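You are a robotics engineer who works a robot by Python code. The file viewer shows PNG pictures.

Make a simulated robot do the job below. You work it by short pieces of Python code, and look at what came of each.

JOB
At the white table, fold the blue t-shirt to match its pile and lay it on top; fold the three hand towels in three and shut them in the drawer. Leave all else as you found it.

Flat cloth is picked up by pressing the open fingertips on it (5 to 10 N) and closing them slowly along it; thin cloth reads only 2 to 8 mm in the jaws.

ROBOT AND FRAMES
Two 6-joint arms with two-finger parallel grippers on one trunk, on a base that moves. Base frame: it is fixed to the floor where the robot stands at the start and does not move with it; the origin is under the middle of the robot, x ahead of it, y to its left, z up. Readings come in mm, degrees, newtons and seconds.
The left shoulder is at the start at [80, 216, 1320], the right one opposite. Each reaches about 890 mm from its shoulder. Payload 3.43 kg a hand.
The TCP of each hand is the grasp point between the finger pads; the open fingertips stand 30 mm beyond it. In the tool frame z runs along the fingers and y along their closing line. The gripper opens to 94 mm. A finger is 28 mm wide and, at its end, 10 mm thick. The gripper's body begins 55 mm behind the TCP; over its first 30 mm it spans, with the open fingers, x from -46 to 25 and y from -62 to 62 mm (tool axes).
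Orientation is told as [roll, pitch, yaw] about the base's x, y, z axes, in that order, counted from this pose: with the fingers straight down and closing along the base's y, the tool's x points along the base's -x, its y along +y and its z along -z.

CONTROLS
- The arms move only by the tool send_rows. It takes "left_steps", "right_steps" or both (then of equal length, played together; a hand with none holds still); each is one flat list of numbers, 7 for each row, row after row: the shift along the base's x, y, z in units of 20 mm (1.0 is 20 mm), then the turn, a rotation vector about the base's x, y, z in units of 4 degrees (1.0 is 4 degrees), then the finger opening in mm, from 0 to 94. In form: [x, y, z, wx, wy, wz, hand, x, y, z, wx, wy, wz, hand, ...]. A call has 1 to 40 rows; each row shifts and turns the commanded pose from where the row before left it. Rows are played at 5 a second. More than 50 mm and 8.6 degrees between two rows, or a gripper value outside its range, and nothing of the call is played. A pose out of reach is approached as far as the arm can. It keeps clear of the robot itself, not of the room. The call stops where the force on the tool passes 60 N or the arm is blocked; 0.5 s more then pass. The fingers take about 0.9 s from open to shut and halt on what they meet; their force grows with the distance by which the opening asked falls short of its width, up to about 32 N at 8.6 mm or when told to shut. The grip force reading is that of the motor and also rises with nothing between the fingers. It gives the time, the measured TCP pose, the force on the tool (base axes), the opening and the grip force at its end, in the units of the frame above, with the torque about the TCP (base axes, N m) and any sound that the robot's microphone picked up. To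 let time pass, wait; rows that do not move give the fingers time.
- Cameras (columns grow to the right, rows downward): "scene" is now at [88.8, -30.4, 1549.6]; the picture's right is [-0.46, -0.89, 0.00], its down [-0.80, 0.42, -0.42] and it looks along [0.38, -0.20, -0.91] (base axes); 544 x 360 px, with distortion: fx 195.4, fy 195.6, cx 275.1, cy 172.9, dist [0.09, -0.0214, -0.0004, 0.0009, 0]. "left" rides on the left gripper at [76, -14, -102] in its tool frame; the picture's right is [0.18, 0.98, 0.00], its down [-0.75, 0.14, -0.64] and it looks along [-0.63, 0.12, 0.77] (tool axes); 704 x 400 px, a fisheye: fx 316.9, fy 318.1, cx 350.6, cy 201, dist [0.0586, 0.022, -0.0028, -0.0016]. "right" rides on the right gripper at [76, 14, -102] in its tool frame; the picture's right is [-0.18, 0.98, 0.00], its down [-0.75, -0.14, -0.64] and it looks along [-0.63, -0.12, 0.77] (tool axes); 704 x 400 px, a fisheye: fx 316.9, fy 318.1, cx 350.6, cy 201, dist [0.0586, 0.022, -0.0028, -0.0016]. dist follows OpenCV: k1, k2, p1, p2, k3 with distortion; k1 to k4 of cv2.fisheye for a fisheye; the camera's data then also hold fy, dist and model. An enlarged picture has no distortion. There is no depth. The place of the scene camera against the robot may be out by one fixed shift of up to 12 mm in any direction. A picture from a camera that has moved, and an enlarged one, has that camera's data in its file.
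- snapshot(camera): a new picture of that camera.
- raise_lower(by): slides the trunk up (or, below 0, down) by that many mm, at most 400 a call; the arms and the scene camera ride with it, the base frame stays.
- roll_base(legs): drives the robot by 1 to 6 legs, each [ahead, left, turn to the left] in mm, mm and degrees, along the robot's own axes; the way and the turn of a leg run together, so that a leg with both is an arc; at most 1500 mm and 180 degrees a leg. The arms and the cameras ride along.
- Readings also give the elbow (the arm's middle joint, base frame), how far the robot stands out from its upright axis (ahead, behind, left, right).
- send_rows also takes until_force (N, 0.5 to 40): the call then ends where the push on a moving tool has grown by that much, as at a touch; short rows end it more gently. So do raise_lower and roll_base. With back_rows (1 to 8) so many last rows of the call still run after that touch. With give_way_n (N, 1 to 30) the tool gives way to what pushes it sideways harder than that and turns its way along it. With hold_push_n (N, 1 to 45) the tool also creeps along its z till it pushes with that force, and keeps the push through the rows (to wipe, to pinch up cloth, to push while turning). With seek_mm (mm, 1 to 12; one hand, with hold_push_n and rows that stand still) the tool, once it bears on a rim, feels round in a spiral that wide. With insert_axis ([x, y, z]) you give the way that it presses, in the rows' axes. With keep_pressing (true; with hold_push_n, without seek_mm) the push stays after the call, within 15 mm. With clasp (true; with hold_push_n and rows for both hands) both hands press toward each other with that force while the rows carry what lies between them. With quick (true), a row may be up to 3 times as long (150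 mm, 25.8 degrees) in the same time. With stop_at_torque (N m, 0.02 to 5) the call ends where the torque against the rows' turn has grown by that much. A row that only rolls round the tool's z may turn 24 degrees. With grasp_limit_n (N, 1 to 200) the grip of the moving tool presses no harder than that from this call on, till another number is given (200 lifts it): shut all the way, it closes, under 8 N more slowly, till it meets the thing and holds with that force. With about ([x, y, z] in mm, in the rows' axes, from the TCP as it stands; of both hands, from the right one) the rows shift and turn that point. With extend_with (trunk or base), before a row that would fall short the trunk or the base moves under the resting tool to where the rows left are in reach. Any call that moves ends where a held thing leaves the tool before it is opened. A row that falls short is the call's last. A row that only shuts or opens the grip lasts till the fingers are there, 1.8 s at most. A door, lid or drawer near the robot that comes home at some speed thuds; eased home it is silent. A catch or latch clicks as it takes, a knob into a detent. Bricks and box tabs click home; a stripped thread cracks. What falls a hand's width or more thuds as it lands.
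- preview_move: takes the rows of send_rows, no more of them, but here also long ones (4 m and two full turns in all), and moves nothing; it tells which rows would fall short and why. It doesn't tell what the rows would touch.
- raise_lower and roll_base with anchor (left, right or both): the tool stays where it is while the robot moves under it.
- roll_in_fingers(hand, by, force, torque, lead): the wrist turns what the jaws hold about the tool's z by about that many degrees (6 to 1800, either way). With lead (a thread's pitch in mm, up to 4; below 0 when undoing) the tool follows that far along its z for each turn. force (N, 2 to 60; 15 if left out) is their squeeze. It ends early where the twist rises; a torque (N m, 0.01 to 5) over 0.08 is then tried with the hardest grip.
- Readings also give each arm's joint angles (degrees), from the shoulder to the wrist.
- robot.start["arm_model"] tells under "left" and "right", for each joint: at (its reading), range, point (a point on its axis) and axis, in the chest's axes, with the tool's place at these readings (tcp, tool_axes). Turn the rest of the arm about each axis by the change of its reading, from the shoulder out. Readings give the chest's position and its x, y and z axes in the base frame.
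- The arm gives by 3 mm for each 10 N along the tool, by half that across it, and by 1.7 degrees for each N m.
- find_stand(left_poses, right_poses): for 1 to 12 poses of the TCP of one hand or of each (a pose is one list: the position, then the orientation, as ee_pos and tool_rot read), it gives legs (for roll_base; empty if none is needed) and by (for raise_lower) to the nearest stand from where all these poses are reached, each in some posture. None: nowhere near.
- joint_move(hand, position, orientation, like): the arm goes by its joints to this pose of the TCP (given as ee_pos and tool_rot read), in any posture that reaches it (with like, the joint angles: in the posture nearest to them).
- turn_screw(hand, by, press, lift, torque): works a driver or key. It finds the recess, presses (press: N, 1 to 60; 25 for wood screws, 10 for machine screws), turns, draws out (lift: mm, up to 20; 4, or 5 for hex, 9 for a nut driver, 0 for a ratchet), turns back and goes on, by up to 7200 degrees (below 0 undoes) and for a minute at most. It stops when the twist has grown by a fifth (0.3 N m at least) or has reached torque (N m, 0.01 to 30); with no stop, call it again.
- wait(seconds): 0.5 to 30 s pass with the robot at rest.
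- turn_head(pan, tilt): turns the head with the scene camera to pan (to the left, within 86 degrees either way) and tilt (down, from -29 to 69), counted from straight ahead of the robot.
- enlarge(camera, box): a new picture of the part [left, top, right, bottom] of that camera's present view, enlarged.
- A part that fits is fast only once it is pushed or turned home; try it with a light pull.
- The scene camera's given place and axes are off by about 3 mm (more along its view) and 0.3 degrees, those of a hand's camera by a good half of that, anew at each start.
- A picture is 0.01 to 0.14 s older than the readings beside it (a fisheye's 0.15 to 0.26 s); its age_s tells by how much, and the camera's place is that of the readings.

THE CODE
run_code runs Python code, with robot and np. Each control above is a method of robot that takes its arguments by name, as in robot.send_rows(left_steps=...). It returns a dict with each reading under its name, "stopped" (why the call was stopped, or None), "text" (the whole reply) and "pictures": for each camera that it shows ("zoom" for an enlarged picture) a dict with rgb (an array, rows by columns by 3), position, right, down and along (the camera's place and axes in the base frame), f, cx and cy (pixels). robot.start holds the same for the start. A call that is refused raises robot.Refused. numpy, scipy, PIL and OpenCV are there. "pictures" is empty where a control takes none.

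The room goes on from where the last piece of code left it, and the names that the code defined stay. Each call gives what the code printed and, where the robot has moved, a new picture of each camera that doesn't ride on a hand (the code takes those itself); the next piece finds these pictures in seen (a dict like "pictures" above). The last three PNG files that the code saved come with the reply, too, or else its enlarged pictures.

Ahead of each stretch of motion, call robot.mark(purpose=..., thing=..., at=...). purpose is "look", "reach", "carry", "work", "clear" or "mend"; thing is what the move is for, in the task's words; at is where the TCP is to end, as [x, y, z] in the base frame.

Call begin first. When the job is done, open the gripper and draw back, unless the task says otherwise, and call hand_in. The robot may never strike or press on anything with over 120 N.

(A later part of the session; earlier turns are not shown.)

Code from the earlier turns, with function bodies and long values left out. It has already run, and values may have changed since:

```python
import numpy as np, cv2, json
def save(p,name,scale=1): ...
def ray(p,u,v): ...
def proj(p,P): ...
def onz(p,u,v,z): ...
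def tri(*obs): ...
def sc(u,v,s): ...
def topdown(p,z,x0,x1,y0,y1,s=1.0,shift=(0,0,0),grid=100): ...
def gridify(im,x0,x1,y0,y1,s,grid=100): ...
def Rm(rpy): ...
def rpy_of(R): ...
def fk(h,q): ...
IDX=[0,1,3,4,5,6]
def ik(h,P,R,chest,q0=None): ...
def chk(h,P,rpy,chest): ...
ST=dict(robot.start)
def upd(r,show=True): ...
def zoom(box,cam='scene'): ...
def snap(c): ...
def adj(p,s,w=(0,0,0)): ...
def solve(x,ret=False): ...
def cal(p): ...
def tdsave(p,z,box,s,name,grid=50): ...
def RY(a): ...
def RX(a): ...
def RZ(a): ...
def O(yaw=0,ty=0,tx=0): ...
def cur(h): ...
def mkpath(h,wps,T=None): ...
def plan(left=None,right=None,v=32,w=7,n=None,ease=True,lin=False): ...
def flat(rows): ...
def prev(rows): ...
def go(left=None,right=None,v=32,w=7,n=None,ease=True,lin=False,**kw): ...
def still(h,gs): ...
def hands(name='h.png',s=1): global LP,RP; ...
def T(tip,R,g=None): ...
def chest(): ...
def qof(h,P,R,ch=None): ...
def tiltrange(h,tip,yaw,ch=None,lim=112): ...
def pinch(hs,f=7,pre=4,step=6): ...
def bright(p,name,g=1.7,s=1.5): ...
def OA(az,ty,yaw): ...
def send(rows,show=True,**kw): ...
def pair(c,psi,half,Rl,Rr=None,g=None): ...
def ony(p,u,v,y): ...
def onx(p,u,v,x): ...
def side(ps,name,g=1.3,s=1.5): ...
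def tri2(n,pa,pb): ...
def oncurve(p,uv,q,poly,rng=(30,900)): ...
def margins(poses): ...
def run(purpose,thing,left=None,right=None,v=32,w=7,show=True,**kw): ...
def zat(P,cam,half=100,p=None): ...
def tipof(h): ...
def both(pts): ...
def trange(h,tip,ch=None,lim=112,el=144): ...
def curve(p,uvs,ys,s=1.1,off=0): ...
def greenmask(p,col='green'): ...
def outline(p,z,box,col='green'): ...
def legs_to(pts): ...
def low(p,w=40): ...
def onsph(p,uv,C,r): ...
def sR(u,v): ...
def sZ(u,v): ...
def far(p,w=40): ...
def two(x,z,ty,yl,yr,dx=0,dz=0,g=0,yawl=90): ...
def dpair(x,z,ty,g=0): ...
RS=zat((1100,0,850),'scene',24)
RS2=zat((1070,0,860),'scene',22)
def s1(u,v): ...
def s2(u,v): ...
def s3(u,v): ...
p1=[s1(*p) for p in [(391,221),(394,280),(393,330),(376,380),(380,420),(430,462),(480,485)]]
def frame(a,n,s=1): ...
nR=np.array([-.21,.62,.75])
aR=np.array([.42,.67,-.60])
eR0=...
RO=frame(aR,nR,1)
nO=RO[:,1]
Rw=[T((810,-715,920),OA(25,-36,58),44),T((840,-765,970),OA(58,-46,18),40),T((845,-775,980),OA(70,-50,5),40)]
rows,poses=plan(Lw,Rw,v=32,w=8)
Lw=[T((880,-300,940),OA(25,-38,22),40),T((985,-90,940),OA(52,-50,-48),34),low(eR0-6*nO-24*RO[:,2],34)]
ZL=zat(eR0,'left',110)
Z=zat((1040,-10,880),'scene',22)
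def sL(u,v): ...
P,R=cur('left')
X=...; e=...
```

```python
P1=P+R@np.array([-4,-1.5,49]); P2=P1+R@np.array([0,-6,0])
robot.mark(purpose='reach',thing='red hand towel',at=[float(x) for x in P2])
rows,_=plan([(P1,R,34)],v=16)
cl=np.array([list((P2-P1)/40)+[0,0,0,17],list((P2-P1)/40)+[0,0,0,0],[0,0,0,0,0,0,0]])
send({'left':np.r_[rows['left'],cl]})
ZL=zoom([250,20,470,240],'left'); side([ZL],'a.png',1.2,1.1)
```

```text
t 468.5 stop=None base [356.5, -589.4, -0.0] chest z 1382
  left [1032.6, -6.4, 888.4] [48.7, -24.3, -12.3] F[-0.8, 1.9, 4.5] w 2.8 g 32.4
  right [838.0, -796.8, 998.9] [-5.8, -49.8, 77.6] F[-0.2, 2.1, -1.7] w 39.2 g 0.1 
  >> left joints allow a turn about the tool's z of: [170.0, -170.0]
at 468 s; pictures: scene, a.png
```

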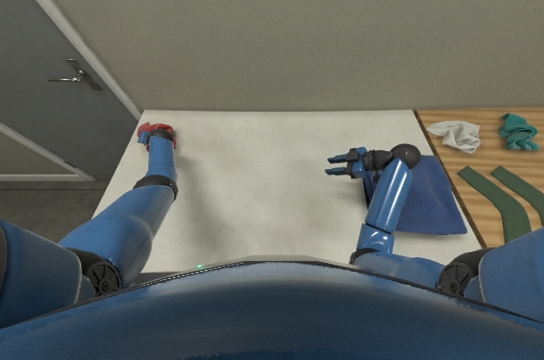

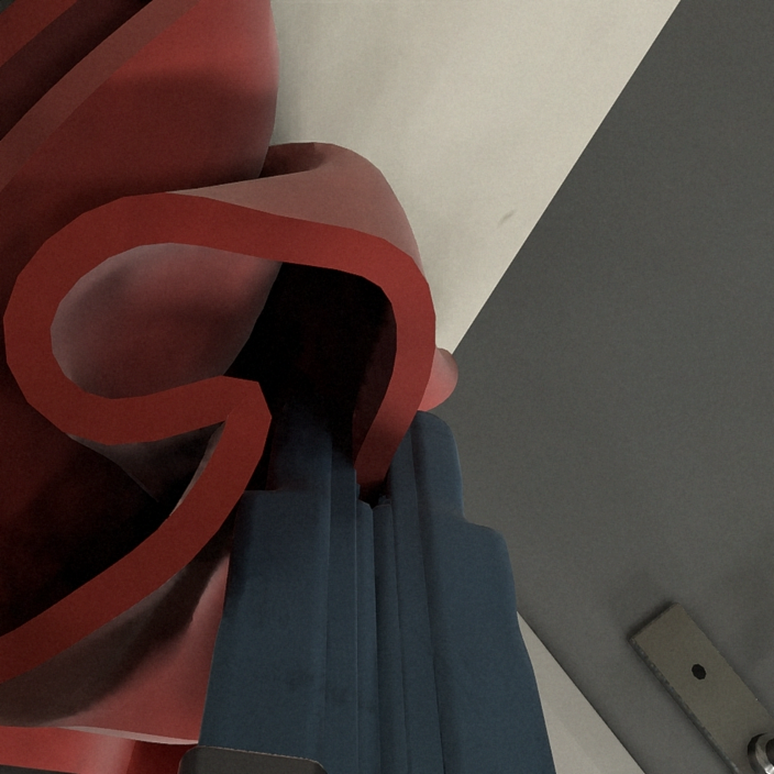

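```python
Lw=[T((1025,-30,970),OA(48,-46,-55),0),T((975,-200,1085),OA(5,-42,-38),0),T((915,-450,1145),OA(-42,-50,-15),0),T((885,-620,1165),OA(-72,-58,0),0)]
rows,poses=plan(Lw,v=32,w=7); t=prev(rows); margins(poses)
if 'every row' in t:
    robot.mark(purpose='carry',thing='red hand towel',at=[float(x) for x in Lw[-1][0]])
    send(rows)
    hands(s=1.1); Z=zat((880,-560,950),'scene',85); save(Z,'z.png',2)
```

```text
25 rows: every row is in reach
left min [  -9.   18.   46.  -39. -106.  -50.] max [ 25.  36. 130.  50. -42.  -6.] err 0.0 at 4 elbow z 1048
t 473.9 stop=None base [356.5, -589.4, -0.0] chest z 1382
  left [876.9, -596.1, 1181.1] [0.0, -57.9, -72.2] F[-0.4, 1.7, 0.7] w 2.8 g 32.0
  right [838.0, -797.0, 998.8] [-5.8, -49.8, 77.6] F[-0.2, 1.0, -2.1] w 39.2 g 0.1 
  >> left joints allow a turn about the tool's z of: [130.0, -200.0]
at 476 s; pictures: scene, h.png, z.png
```

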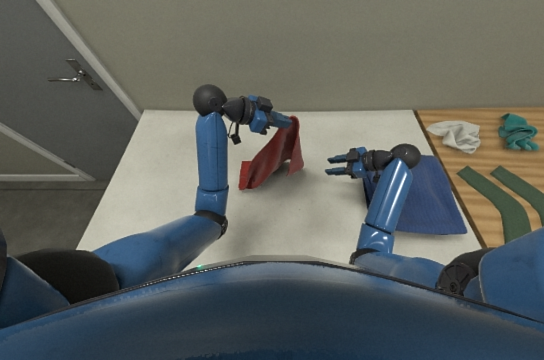

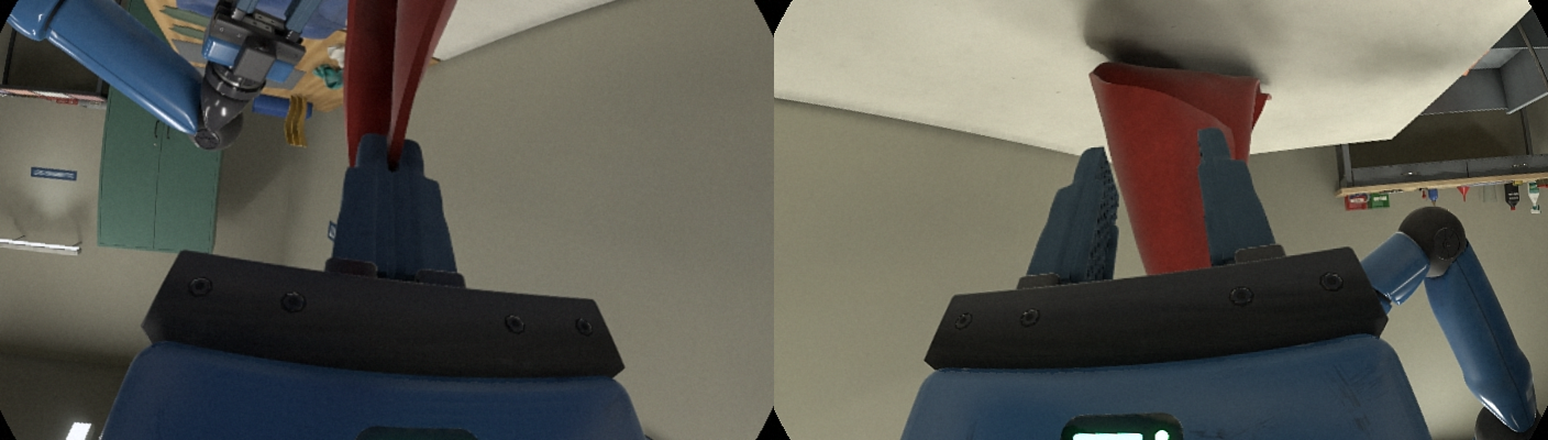

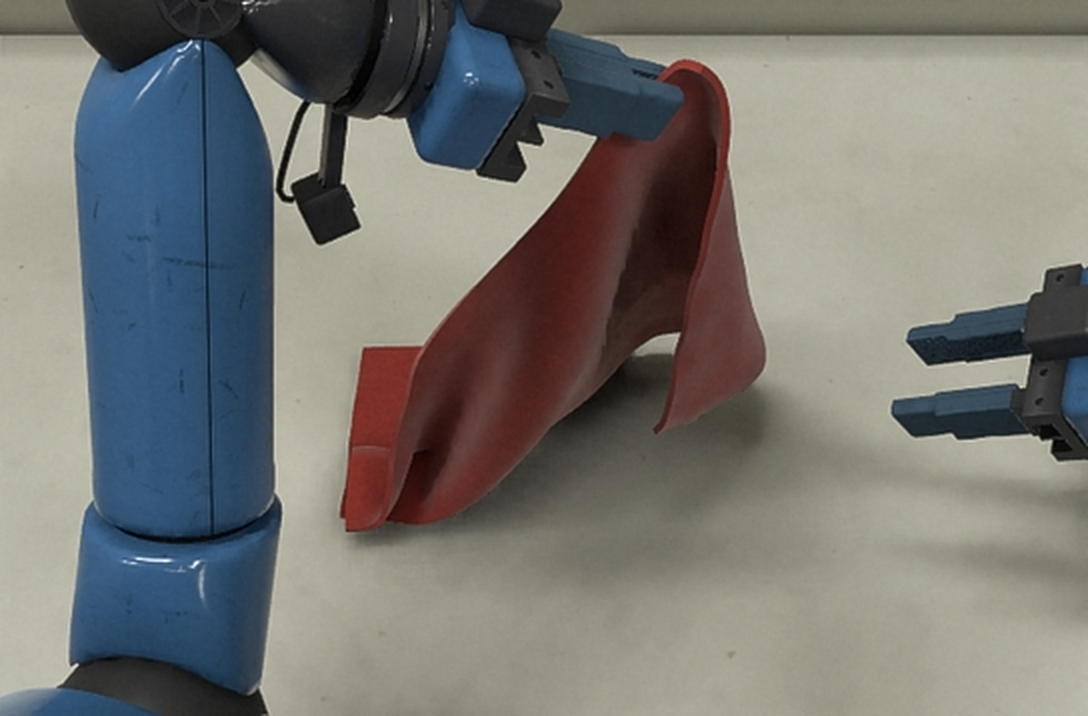

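```python
Z=zat((860,-620,960),'scene',36); ZR=zoom([270,30,470,230],'right'); side([Z,ZR],'a.png',1.4,1.3)
```

```text
at 479 s; pictures: a.png
```

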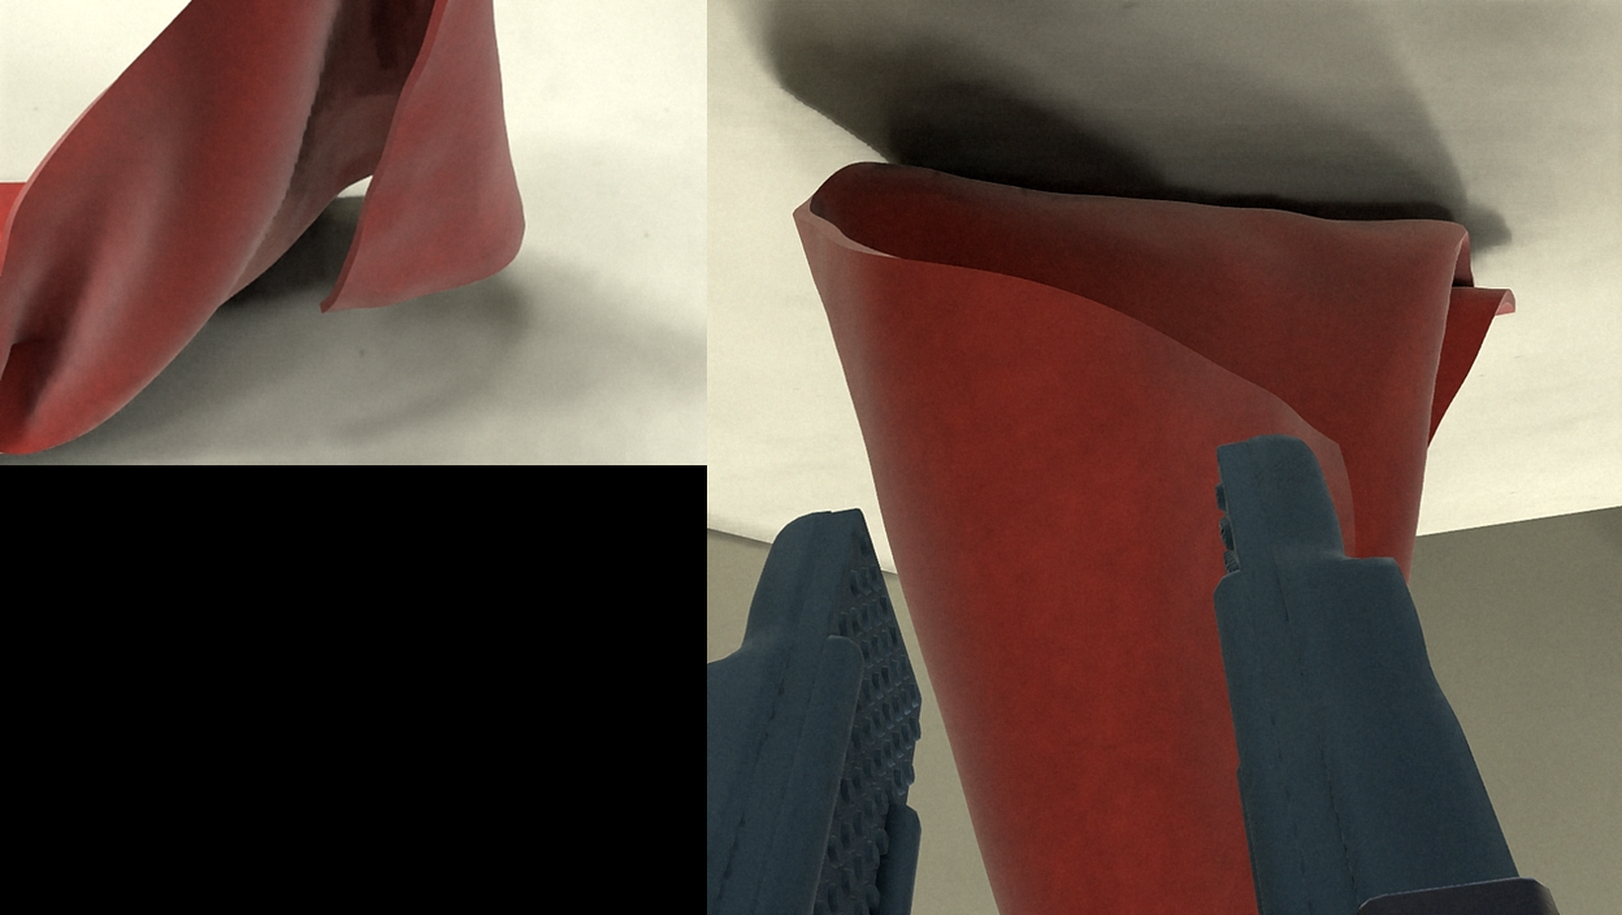

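```python
print('R4',tri((Z,*sZ(326,311)),(ZR,*sR(1338,443))))
pr=[sR(*p) for p in [(1338,443),(1280,397),(1200,355),(1090,300),(1000,273),(880,257),(810,225),(795,213)]]
for p in [(370,307),(420,295),(470,283),(510,265),(523,225)]: print('bottom',oncurve(Z,sZ(*p),ZR,pr,rng=(500,1200)))
pe=[sZ(*p) for p in [(326,311),(350,265),(368,200),(395,110),(420,50),(440,0)]]
for p in [(1350,490),(1354,545)]: print('edge',oncurve(ZR,sR(*p),Z,pe))
print(tri((Z,*sZ(222,305)),(ZR,*sR(1465,226))))
for az in (-15,0,15,30):
    for ty in (-80,-70):
        P,R,_=T((835,-630,935),OA(az,ty,0)); P0=P-60*R[:,2]; q,e,pts=qof('right',P,R); q0,e0,pts0=qof('right',P0,R); print(az,ty,q[IDX].round(),q0[IDX].round(),round(e0,1),pts0[3].round(),pts0[5].round())
print(ST['left_elbow'] if 'left_elbow' in ST else [k for k in ST if 'elbow' in k])
```

```text
R4 (array([ 844.5, -608.9,  926.6]), [2.3, 2.3])
bottom (array([ 841.2, -626.7,  931.3]), np.float64(7.5))
bottom (array([ 850.1, -647.8,  925.9]), np.float64(0.1))
bottom (array([ 857.9, -669.1,  922.7]), np.float64(0.2))
bottom (array([ 870.9, -687.3,  915.8]), np.float64(0.2))
bottom (array([ 898.5, -695.8,  903.9]), np.float64(0.6))
edge (array([ 843.8, -612.9,  940. ]), np.float64(0.2))
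edge (array([ 843.4, -615.5,  953.2]), np.float64(0.4))
(array([ 840.1, -568. ,  882.5]), [26.0, 26.0])
-15 -80 [-53. -10.  99. -80. -68.  87.] [-65. -13. 103. -80. -80.  88.] 0.0 [ 418. -842. 1021.] [ 554. -555.  986.]
-15 -70 [-51. -10. 106. -66. -70.  75.] [-62. -13. 112. -68. -81.  77.] 0.0 [ 417. -840. 1021.] [ 567. -558. 1036.]
0 -80 [-46. -18. 106. -78. -46.  84.] [-58. -24. 112. -80. -58.  87.] 0.0 [ 377. -898. 1036.] [ 544. -630.  986.]
0 -70 [-44. -17. 112. -59. -50.  65.] [-55. -23. 120. -62. -60.  69.] 0.0 [ 374. -892. 1035.] [ 558. -630. 1036.]
15 -80 [-33. -23. 109. -70. -19.  72.] [-39. -32. 116. -79. -25.  82.] 0.0 [ 313. -904. 1055.] [ 554. -705.  986.]
15 -70 [-32. -22. 116. -34. -29.  37.] [-38. -31. 125. -42. -32.  46.] 0.0 [ 314. -896. 1053.] [ 567. -702. 1036.]
30 -80 [-16. -23. 109.  66. -15. -68.] [-10. -32. 116.  77. -20. -80.] 0.0 [ 276. -830. 1057.] [ 583. -775.  986.]
30 -70 [-16. -22. 116.  29. -27. -31.] [-12. -32. 125.  37. -29. -39.] 0.0 [ 282. -834. 1054.] [ 595. -769. 1036.]
[604.0, -396.0, 1060.0]
at 479 s; pictures: none, as the robot has not moved
```

```python
Lw=[T((970,-590,1165),OA(-42,-56,0),0),T((1040,-535,1168),OA(-10,-55,0),0)]
Rw=[T((835,-730,965),OA(42,-60,2),46),T((880,-640,950),OA(8,-70,0),54)]
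rows,poses=plan(Lw,Rw,v=18,w=5); t=prev(rows); margins(poses)
if 'every row' in t:
    robot.mark(purpose='reach',thing='red hand towel',at=[float(x) for x in Rw[-1][0]])
    send(rows)
    hands(s=1.1); Z=zat((960,-560,950),'scene',70); save(Z,'z.png',2)
```

```text
16 rows: every row is in reach
left min [ -18.   22.  113.   -6. -100.  -32.] max [ -9.  28. 121.  49. -86.   5.] err 0.0 at 15 elbow z 1060
right min [ -30.  -22.  111.  -38. -106.  -75.] max [ 23.   4. 124.  54. -32.  40.] err 0.0 at 13 elbow z 1018
t 483.7 stop=None base [356.5, -589.4, -0.0] chest z 1382
  left [1016.1, -529.7, 1186.1] [-0.1, -54.9, -9.9] F[-0.1, 2.1, 1.1] w 2.8 g 32.7
  right [852.0, -644.0, 960.0] [-1.0, -69.9, 8.9] F[-0.7, -1.3, -3.0] w 53.2 g 0.1 
  >> left joints allow a turn about the tool's z of: [170.0, -160.0] right joints allow a turn about the tool's z of: [130.0, -210.0]
at 486 s; pictures: scene, h.png, z.png
```

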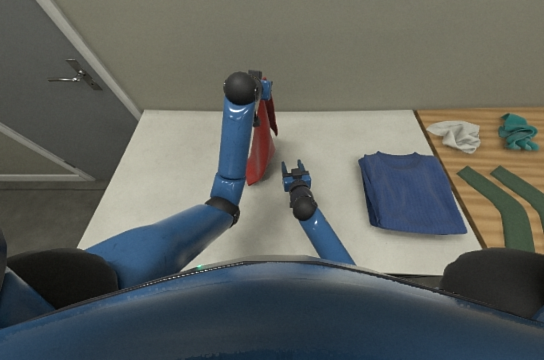

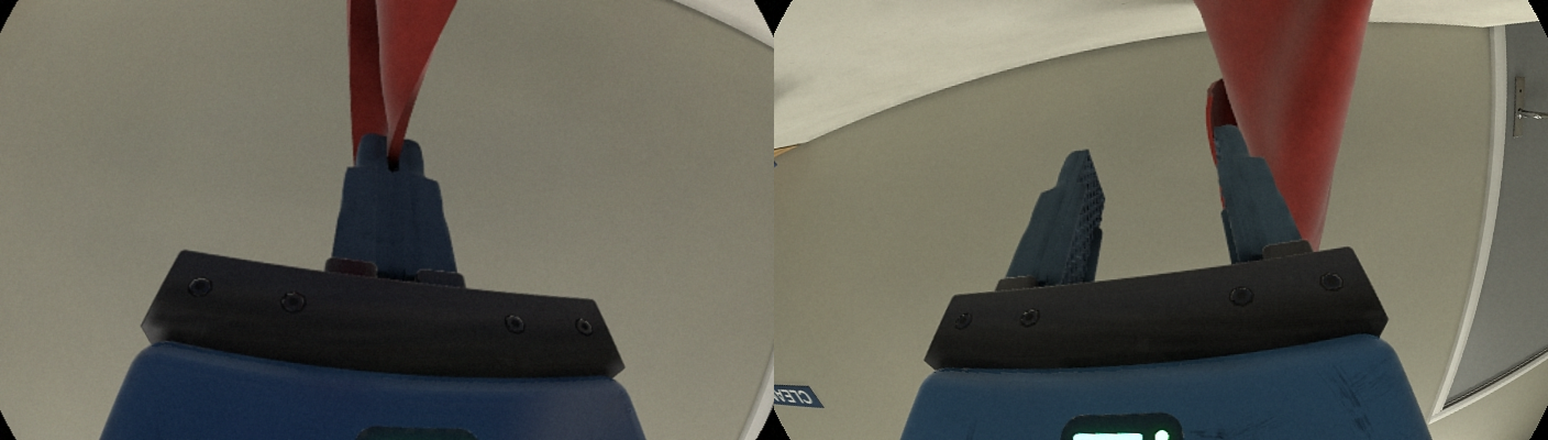

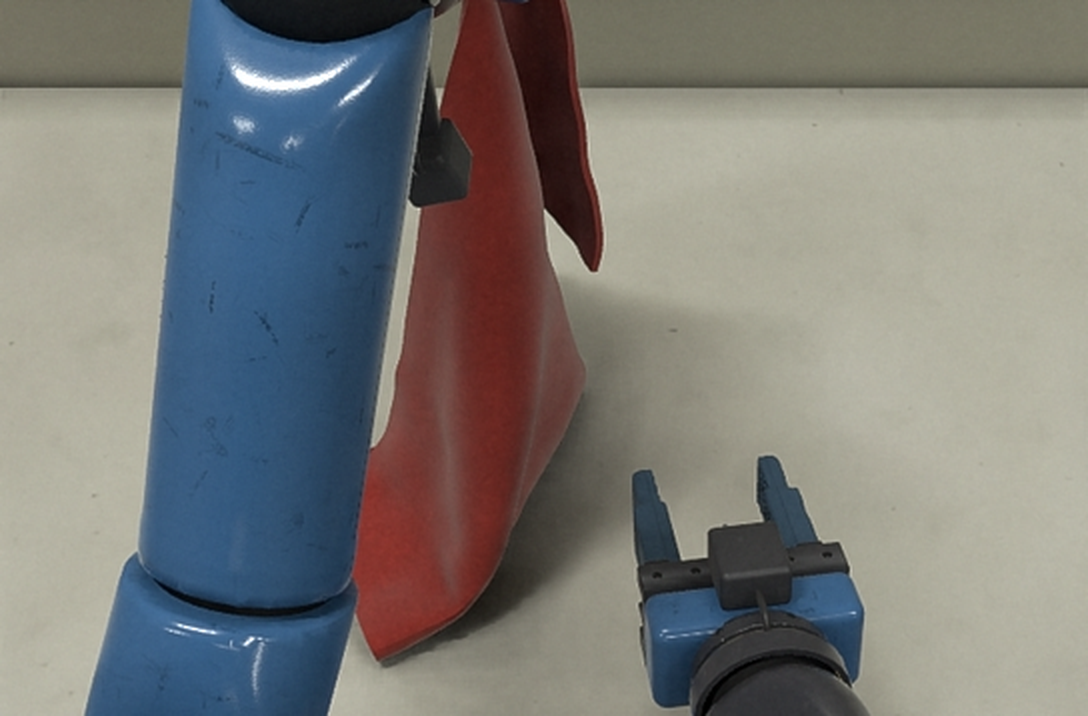

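```python
Z=zat((1030,-580,960),'scene',24); ZR=zoom([350,50,490,200],'right'); side([Z,ZR],'a.png',1.5,1.3)
```

```text
at 487 s; pictures: a.png
```

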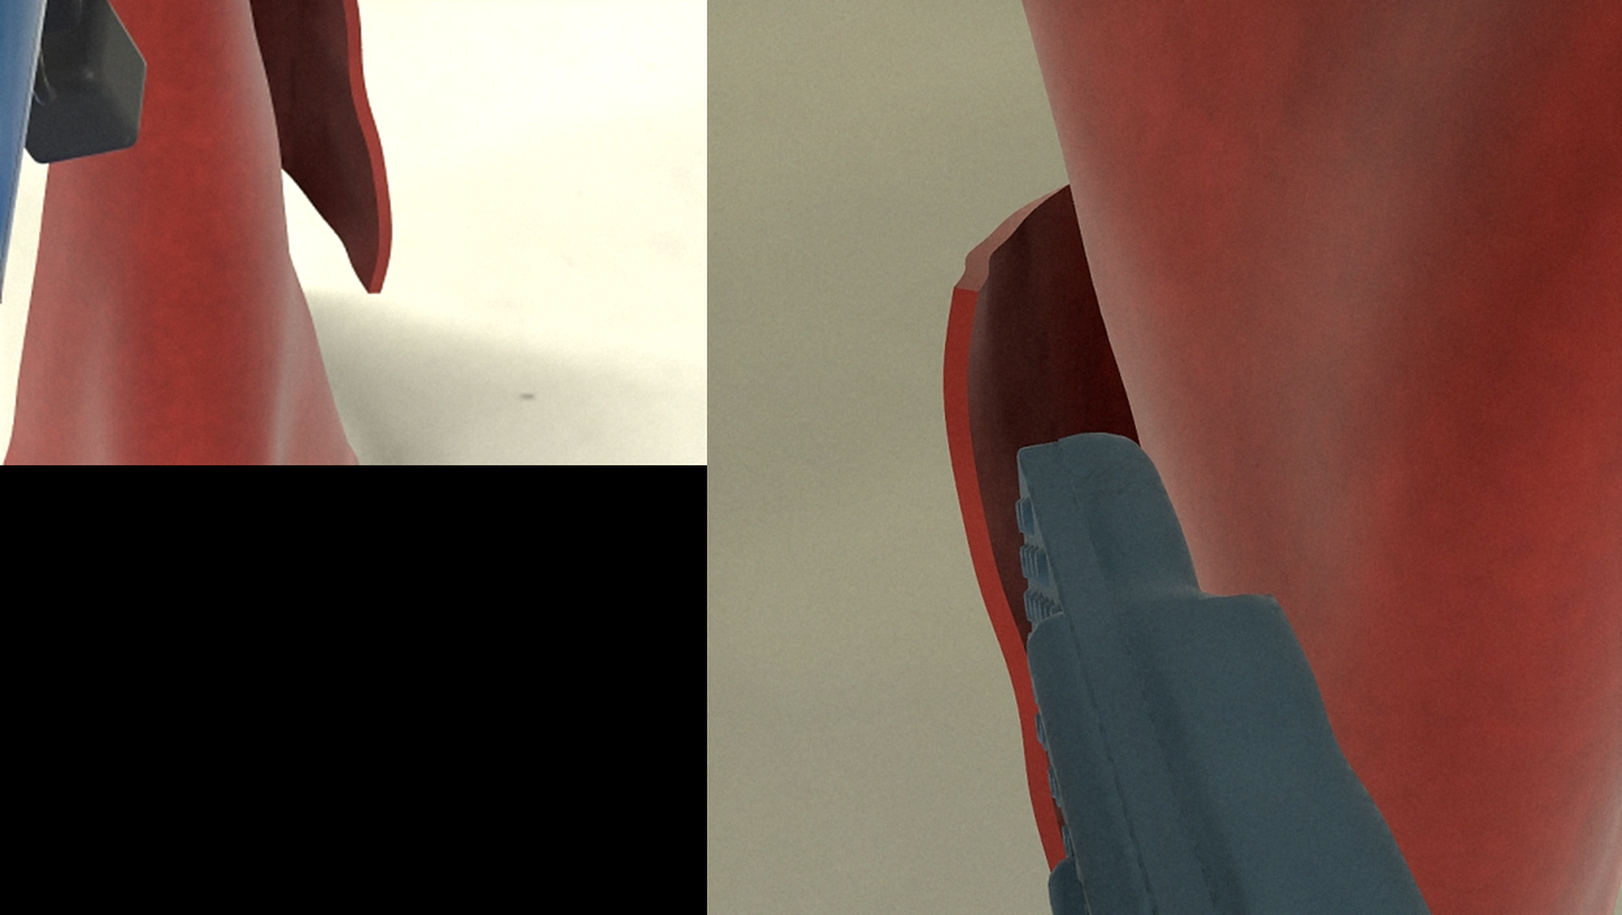

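```python
print('R4',tri((Z,*sZ(375,292)),(ZR,*sR(966,290))))
pr=[sR(*p) for p in [(966,290),(977,258),(1015,222),(1070,185)]]
for p in [(358,268),(343,240),(315,205),(285,170)]: print('bottom',oncurve(Z,sZ(*p),ZR,pr,rng=(500,1200)))
pe=[sZ(*p) for p in [(375,292),(385,250),(382,190),(372,135),(357,90),(352,0)]]
for p in [(957,370),(962,460),(982,560),(1015,660)]: print('edge',oncurve(ZR,sR(*p),Z,pe))
print(onz(Z,*sZ(350,450),830))
```

```text
R4 (array([1038.4, -585.3,  926.1]), [0.0, 0.0])
bottom (array([1052.2, -580. ,  921.2]), np.float64(0.0))
bottom (array([1064.8, -575.1,  919.8]), np.float64(0.1))
bottom (array([1082.4, -566.1,  916.3]), np.float64(0.6))
bottom (array([1100. , -556.1,  913.3]), np.float64(0.2))
edge (array([1041.5, -587.9,  938.9]), np.float64(0.2))
edge (array([1085.1, -580.9,  958.6]), np.float64(0.0))
edge (array([1086.2, -579. ,  979.3]), np.float64(0.1))
edge (array([1061.4, -579.7,  995.9]), np.float64(0.0))
[1051.88089563 -576.74003382  830.        ]
at 487 s; pictures: none, as the robot has not moved
```

```python
RG=OA(22,-74,0); aG=RG[:,2]; tipG=np.array([1065,-576.5,943.])
Rw=[T(tipG-75*aG+np.array([0,-3,0]),RG,38),T(tipG,RG,38)]
r=run('reach','red hand towel',None,Rw,v=24)
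ZR=zoom([230,10,450,230],'right'); Z=zat((1040,-585,945),'scene',24); side([Z,ZR],'a.png',1.5,1.1)
```

```text
10 rows: every row is in reach
t 489.8 stop=None base [356.5, -589.4, -0.0] chest z 1382
  left [1016.5, -529.8, 1185.5] [-0.1, -54.9, -9.9] F[-1.6, 1.5, 2.2] w 2.8 g 31.6
  right [1037.9, -587.2, 950.7] [0.2, -74.0, 21.7] F[0.2, 0.1, -2.9] w 37.2 g 0.0 
  >> right joints allow a turn about the tool's z of: [180.0, -160.0]
at 490 s; pictures: scene, a.png
```

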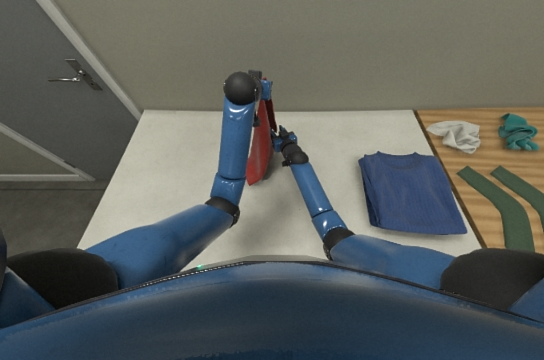

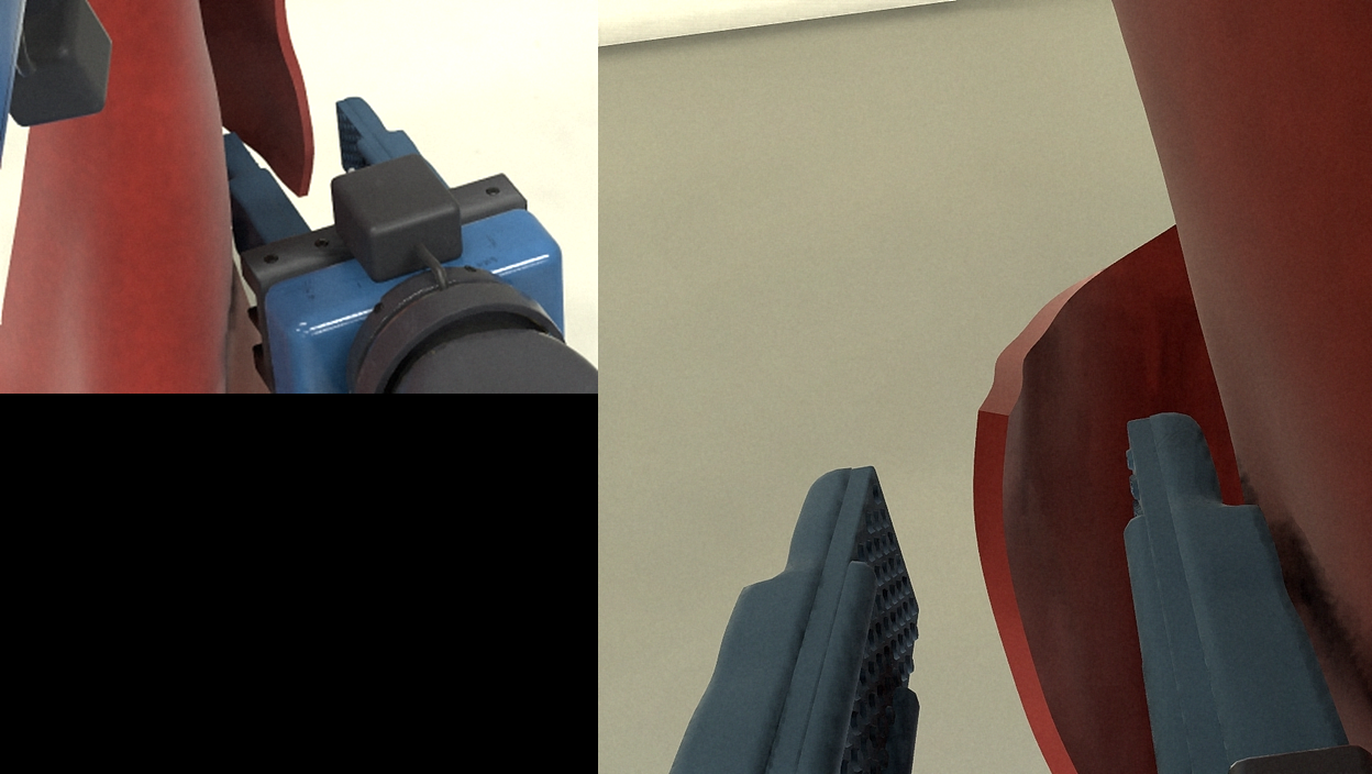

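```python
P,R=cur('right')
def sR(u,v): return sc(u-598.4,v,1.1)
def sZ(u,v): return sc(u,v,1.1)
X,e=tri((Z,*sZ(304,195)),(ZR,*sR(993,413))); print(X,e,(R.T@(X-P)).round(1))
pe=[sZ(*p) for p in [(304,195),(311,160),(306,110),(296,65),(283,25),(280,0)]]
for p in [(989,480),(995,570),(1022,660),(1065,760)]:
    X,e=oncurve(ZR,sR(*p),Z,pe,rng=(60,300)); print('edge',X,e,(R.T@(X-P)).round(1))
```

```text
[1057.1 -582.9  925.1] [2.0, 2.0] [19.3 -3.2 25.7]
edge [1051.4 -584.9  932.6] 0.0 [13.7 -2.9 17.9]
edge [1051.2 -586.6  945.2] 0.1 [ 1.8 -4.4 13.6]
edge [1044.4 -587.   956.8] 0.2 [-7.5 -2.2  4.2]
edge [1032.7 -586.9  967.7] 0.0 [-15.    2.2  -9.2]
at 490 s; pictures: none, as the robot has not moved
```

```python
P1=P+R@np.array([0,-2,13])
robot.mark(purpose='reach',thing='red hand towel',at=[float(x) for x in P1])
send({'right':np.array([list((P1-P)/20)+[0,0,0,30],[0,0,0,0,0,0,14],[0,0,0,0,0,0,0],[0,0,0,0,0,0,0]])})
ZR=zoom([230,10,450,230],'right'); Z=zat((1040,-585,1040),'scene',50); side([Z,ZR],'a.png',1.5,1.1)
print(tipof('left'),tipof('right'),np.linalg.norm(tipof('left')-tipof('right')))
```

```text
t 491.7 stop=None base [356.5, -589.4, -0.0] chest z 1382
  left [1016.5, -529.8, 1185.5] [-0.1, -54.9, -9.9] F[-0.1, 1.2, 0.7] w 2.8 g 32.0
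  right [1050.2, -584.0, 947.9] [0.3, -74.0, 21.7] F[0.9, -1.6, -4.3] w 3.2 g 32.1 
  >> right joints allow a turn about the tool's z of: [190.0, -160.0]
[1040.6699685  -534.07148609 1168.24986871] [1076.93573984 -573.19149718  939.63099268] 234.75981751094253
at 492 s; pictures: scene, a.png
```

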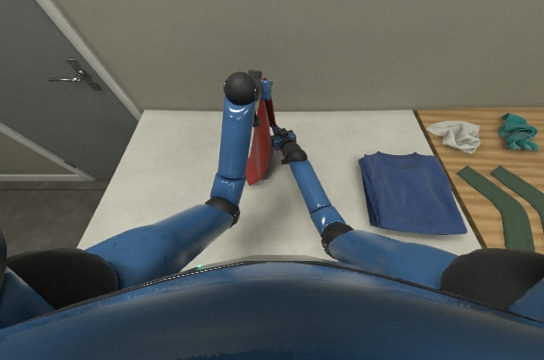

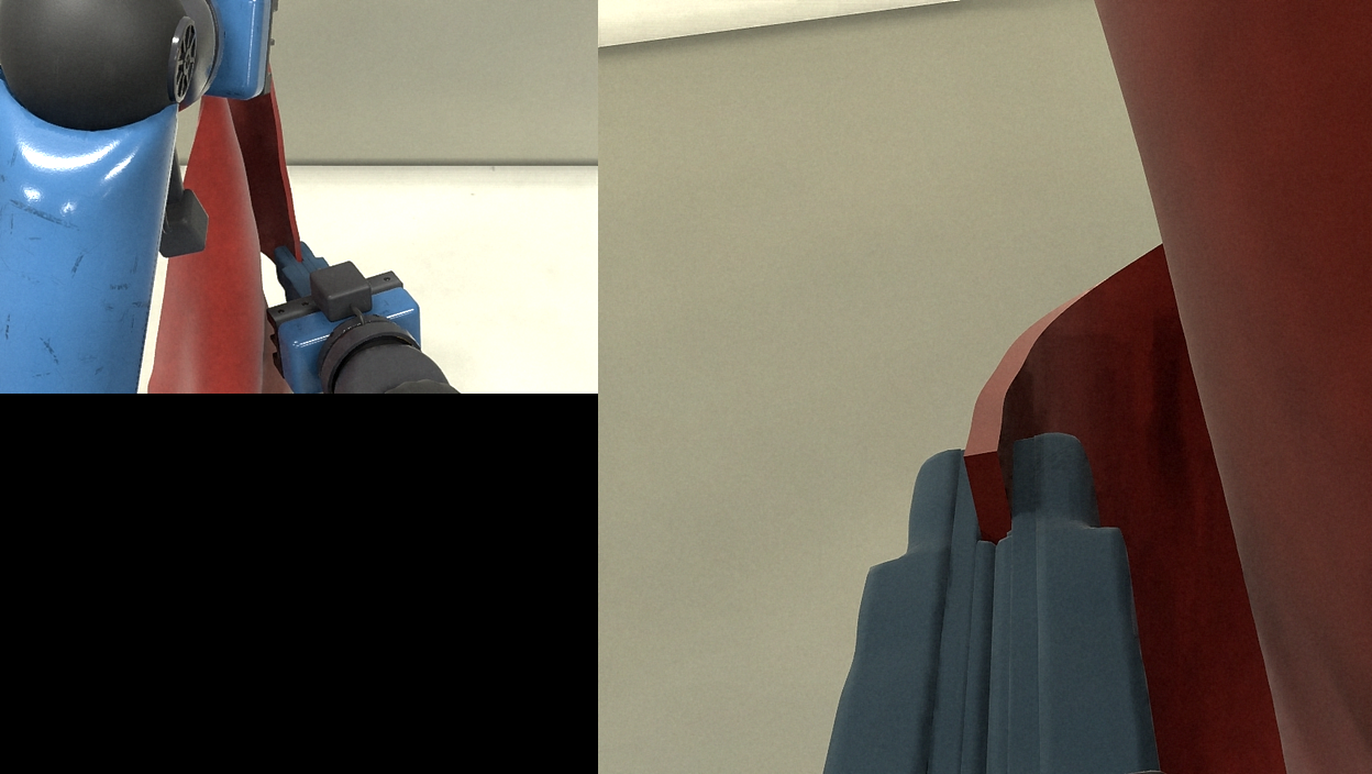

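```python
yc=-592
Lw=[T((1036,-512,1235),OA(-30,-63,0),0),T((1028,-492,1295),OA(-48,-72,0),0),T((1020,-480,1335),OA(-60,-78,0),0)]
Rw=[T((1062,-640,1062),OA(24,-72,22),0),T((1040,-692,1205),OA(14,-66,58),0),T((1020,-704,1345),OA(0,-62,90),0)]
rows,poses=plan(Lw,Rw,v=26,w=7)
tl=poses['left'][0]+30*poses['left'][1].as_matrix()[:,:,2]; tr=poses['right'][0]+30*poses['right'][1].as_matrix()[:,:,2]
d=np.linalg.norm(tl-tr,axis=1); print(d.round()); t=prev(rows); margins(poses)
if 'every row' in t and d.max()<235.5:
    robot.mark(purpose='work',thing='red hand towel',at=[float(x) for x in Lw[-1][0]])
    send(rows)
    Z=zat((1030,yc,1150),'scene',120); save(Z,'z.png',2); hands(s=1.1)
```

```text
[235. 232. 228. 225. 222. 219. 217. 216. 217. 218. 220. 221. 220. 219.
 218. 218. 219. 221. 223. 224.]
19 rows: every row is in reach
left min [-16.  28. 105.  -4. -90. -31.] max [ 11.  42. 117.  67. -86.   3.] err 0.0 at 19 elbow z 1081
right min [ -18.   13.   76.  -13. -106.  -87.] max [ -8.  45. 123.  20. -18. -17.] err 0.0 at 7 elbow z 1038
t 496.1 stop=None base [356.5, -589.4, -0.0] chest z 1382
  left [1006.0, -454.1, 1341.4] [0.0, -78.1, -59.8] F[-0.6, 1.0, -0.7] w 2.8 g 32.2
  right [993.6, -704.6, 1359.6] [-61.6, -0.2, 90.1] F[-0.7, 0.8, 0.0] w 2.8 g 32.0 
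  >> left joints allow a turn about the tool's z of: [140.0, -200.0] right joints allow a turn about the tool's z of: [260.0, -80.0]
at 498 s; pictures: scene, z.png, h.png
```

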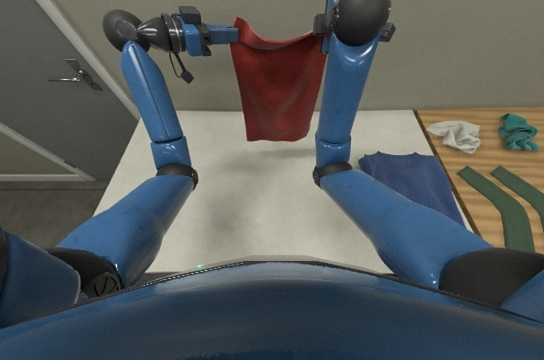

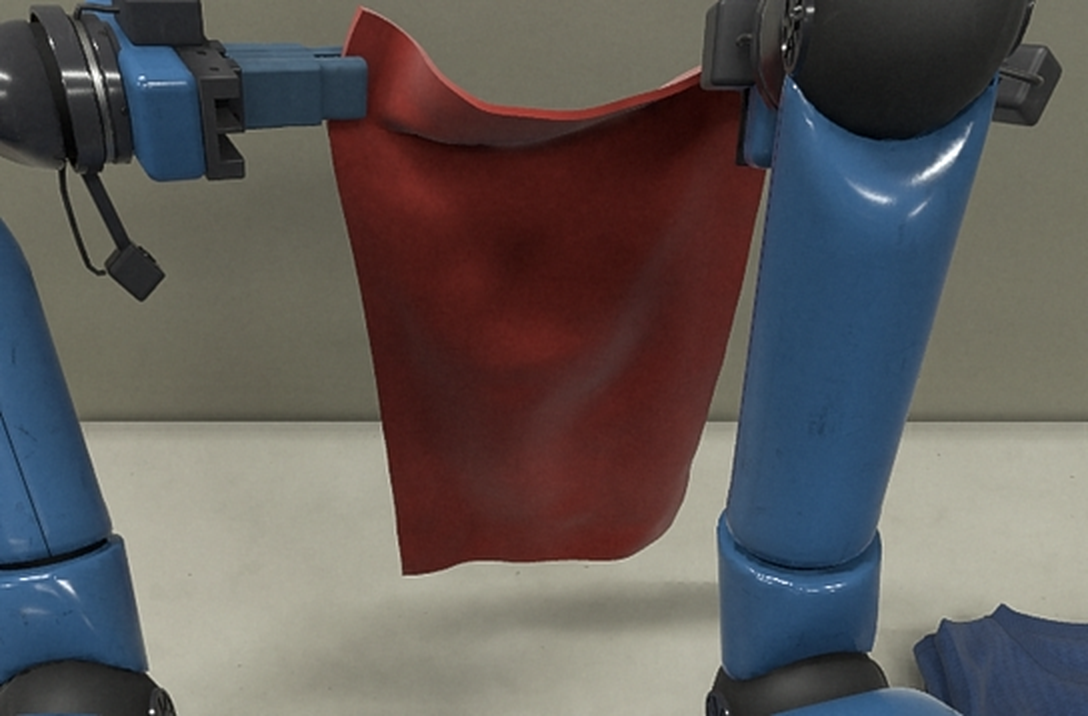

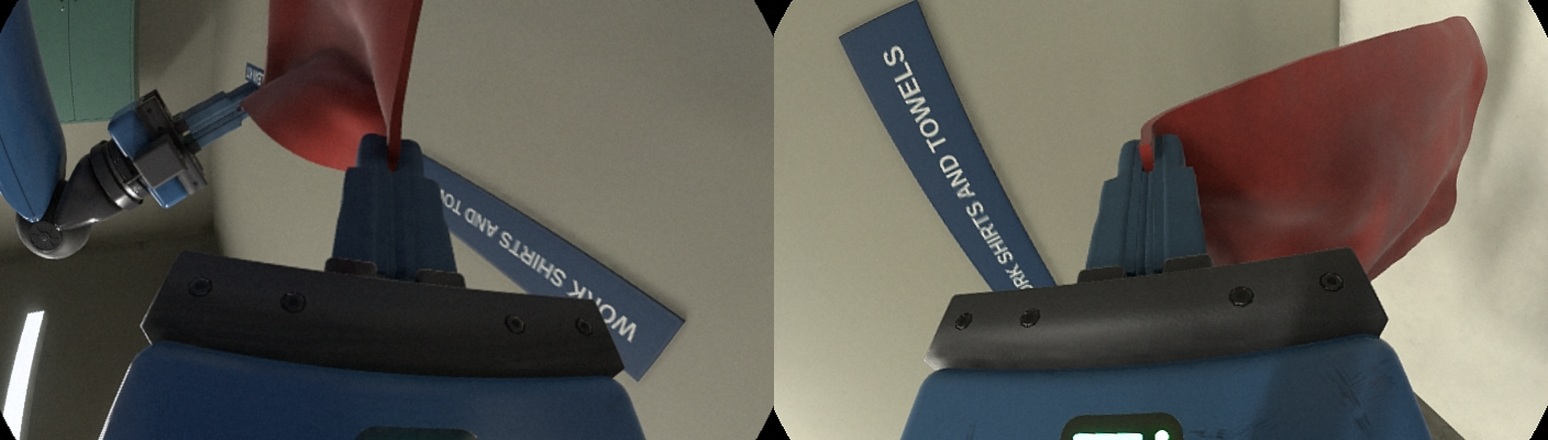

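```python
yl,yr=-474,-710
P_=[(977,1275,-66,-64,-78),(892,1190,-75,-68,-76),(789,1080,-79,-72,-72),(727,1008,-64,-75,-68),(672,942,-36,-78,-62)]
Lw=[T((x+8,yl,z-8),OA(az,tl_,0),0) for x,z,ty,az,tl_ in P_]
Rw=[T((x,yr,z),OA(0,ty,90),0) for x,z,ty,az,tl_ in P_]
r=run('work','red hand towel',Lw,Rw,v=24)
if r:
    Z=zat((820,yc,830),'scene',90); save(Z,'z.png',2); hands(s=1.1)
```

```text
25 rows: every row is in reach
t 504.2 stop=None base [356.5, -589.4, -0.0] chest z 1382
  left [675.5, -448.8, 950.0] [-0.6, -62.0, -77.8] F[-1.1, 0.4, 0.8] w 2.8 g 32.2
  right [653.8, -709.4, 966.4] [-36.6, 0.4, 90.3] F[-1.2, 1.9, 2.3] w 2.8 g 32.1 
  >> left joints allow a turn about the tool's z of: [80.0, -260.0] right joints allow a turn about the tool's z of: [220.0, -120.0]
at 504 s; pictures: scene, z.png, h.png
```

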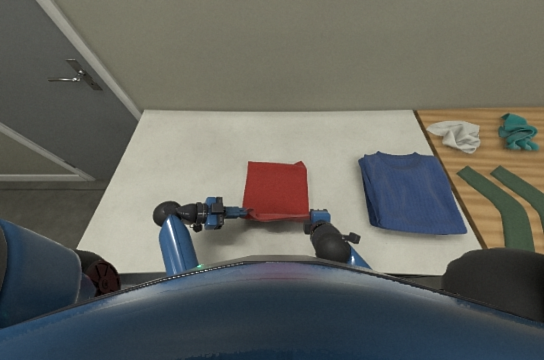

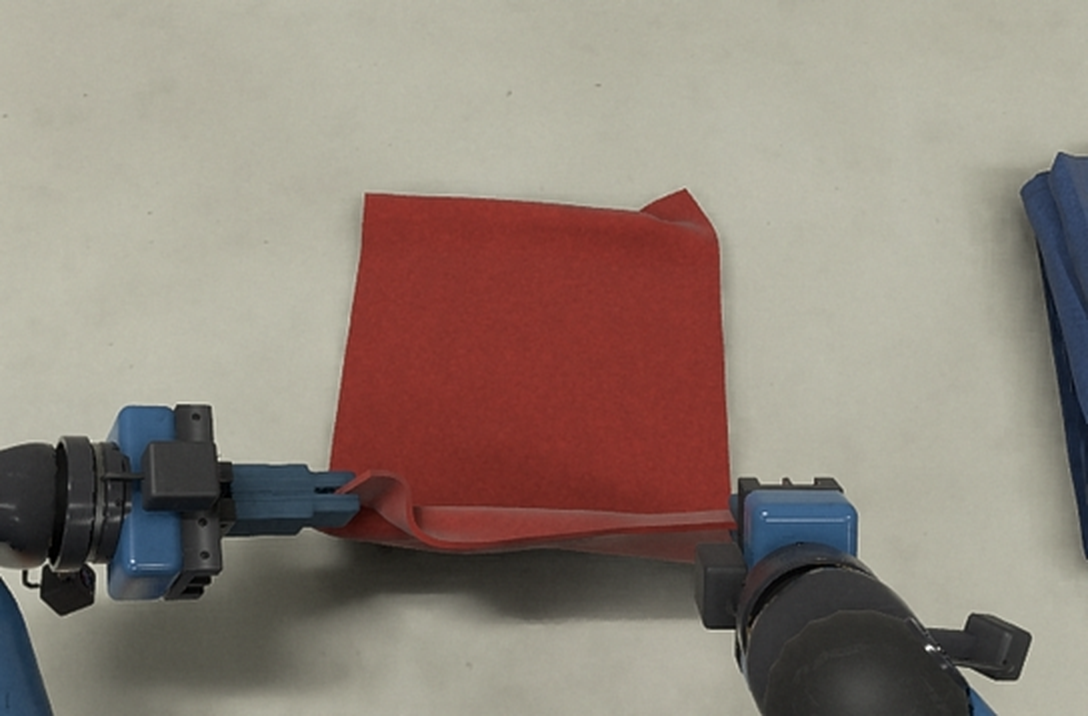

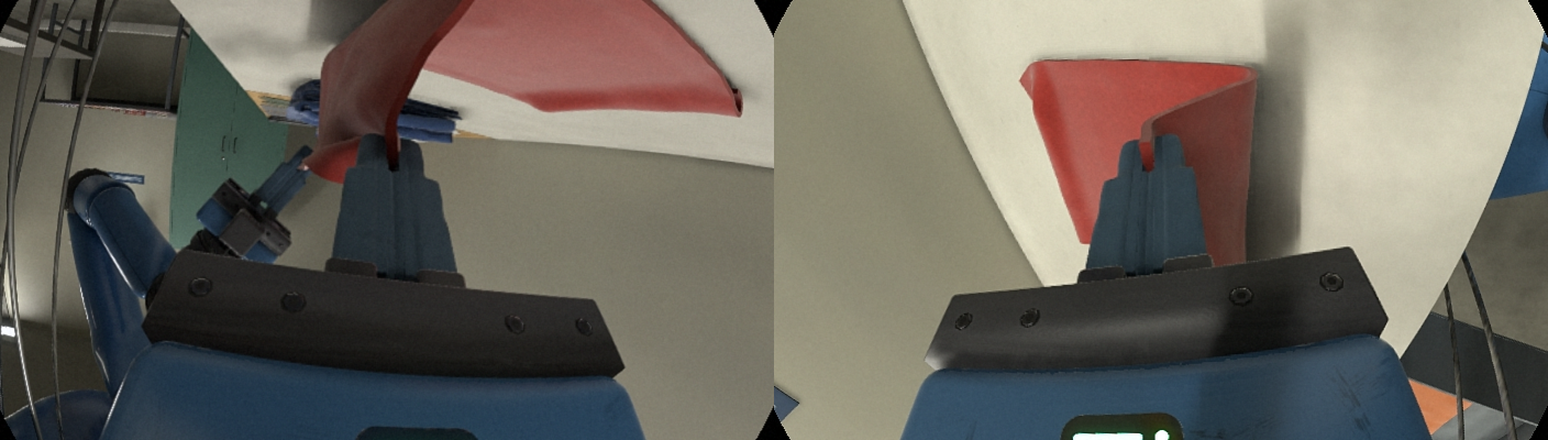

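```python
print(onz(Z,*sc(366,193,2),828).round(),onz(Z,*sc(640,211,2),828).round(),onz(Z,*sc(686,189,2),824).round())
def rpts(P_,dx=8,dz=-8): return [T((x+dx,yl,z+dz),OA(az,tl_,0),0) for x,z,ty,az,tl_ in P_],[T((x,yr,z),OA(0,ty,90),0) for x,z,ty,az,tl_ in P_]
P_=[(735,1012,-62,-75,-68),(805,1090,-76,-72,-72),(905,1195,-74,-68,-76),(975,1295,-68,-66,-80)]
r=run('mend','red hand towel',*rpts(P_),v=28)
if r:
    Z=zat((985,yc,950),'scene',70); save(Z,'z.png',2); hands(s=1.1)
```

```text
[ 968. -451.  828.] [ 952. -667.  828.] [ 976. -705.  824.]
19 rows: every row is in reach
t 508.7 stop=None base [356.5, -589.4, -0.0] chest z 1382
  left [971.6, -446.7, 1292.3] [1.4, -80.0, -67.1] F[0.1, 1.3, -1.4] w 2.8 g 31.8
  right [947.4, -710.5, 1305.8] [-67.9, -0.4, 89.9] F[-1.3, 0.4, 0.1] w 2.8 g 31.6 
  >> left joints allow a turn about the tool's z of: [130.0, -210.0] right joints allow a turn about the tool's z of: [250.0, -80.0]
at 510 s; pictures: scene, z.png, h.png
```

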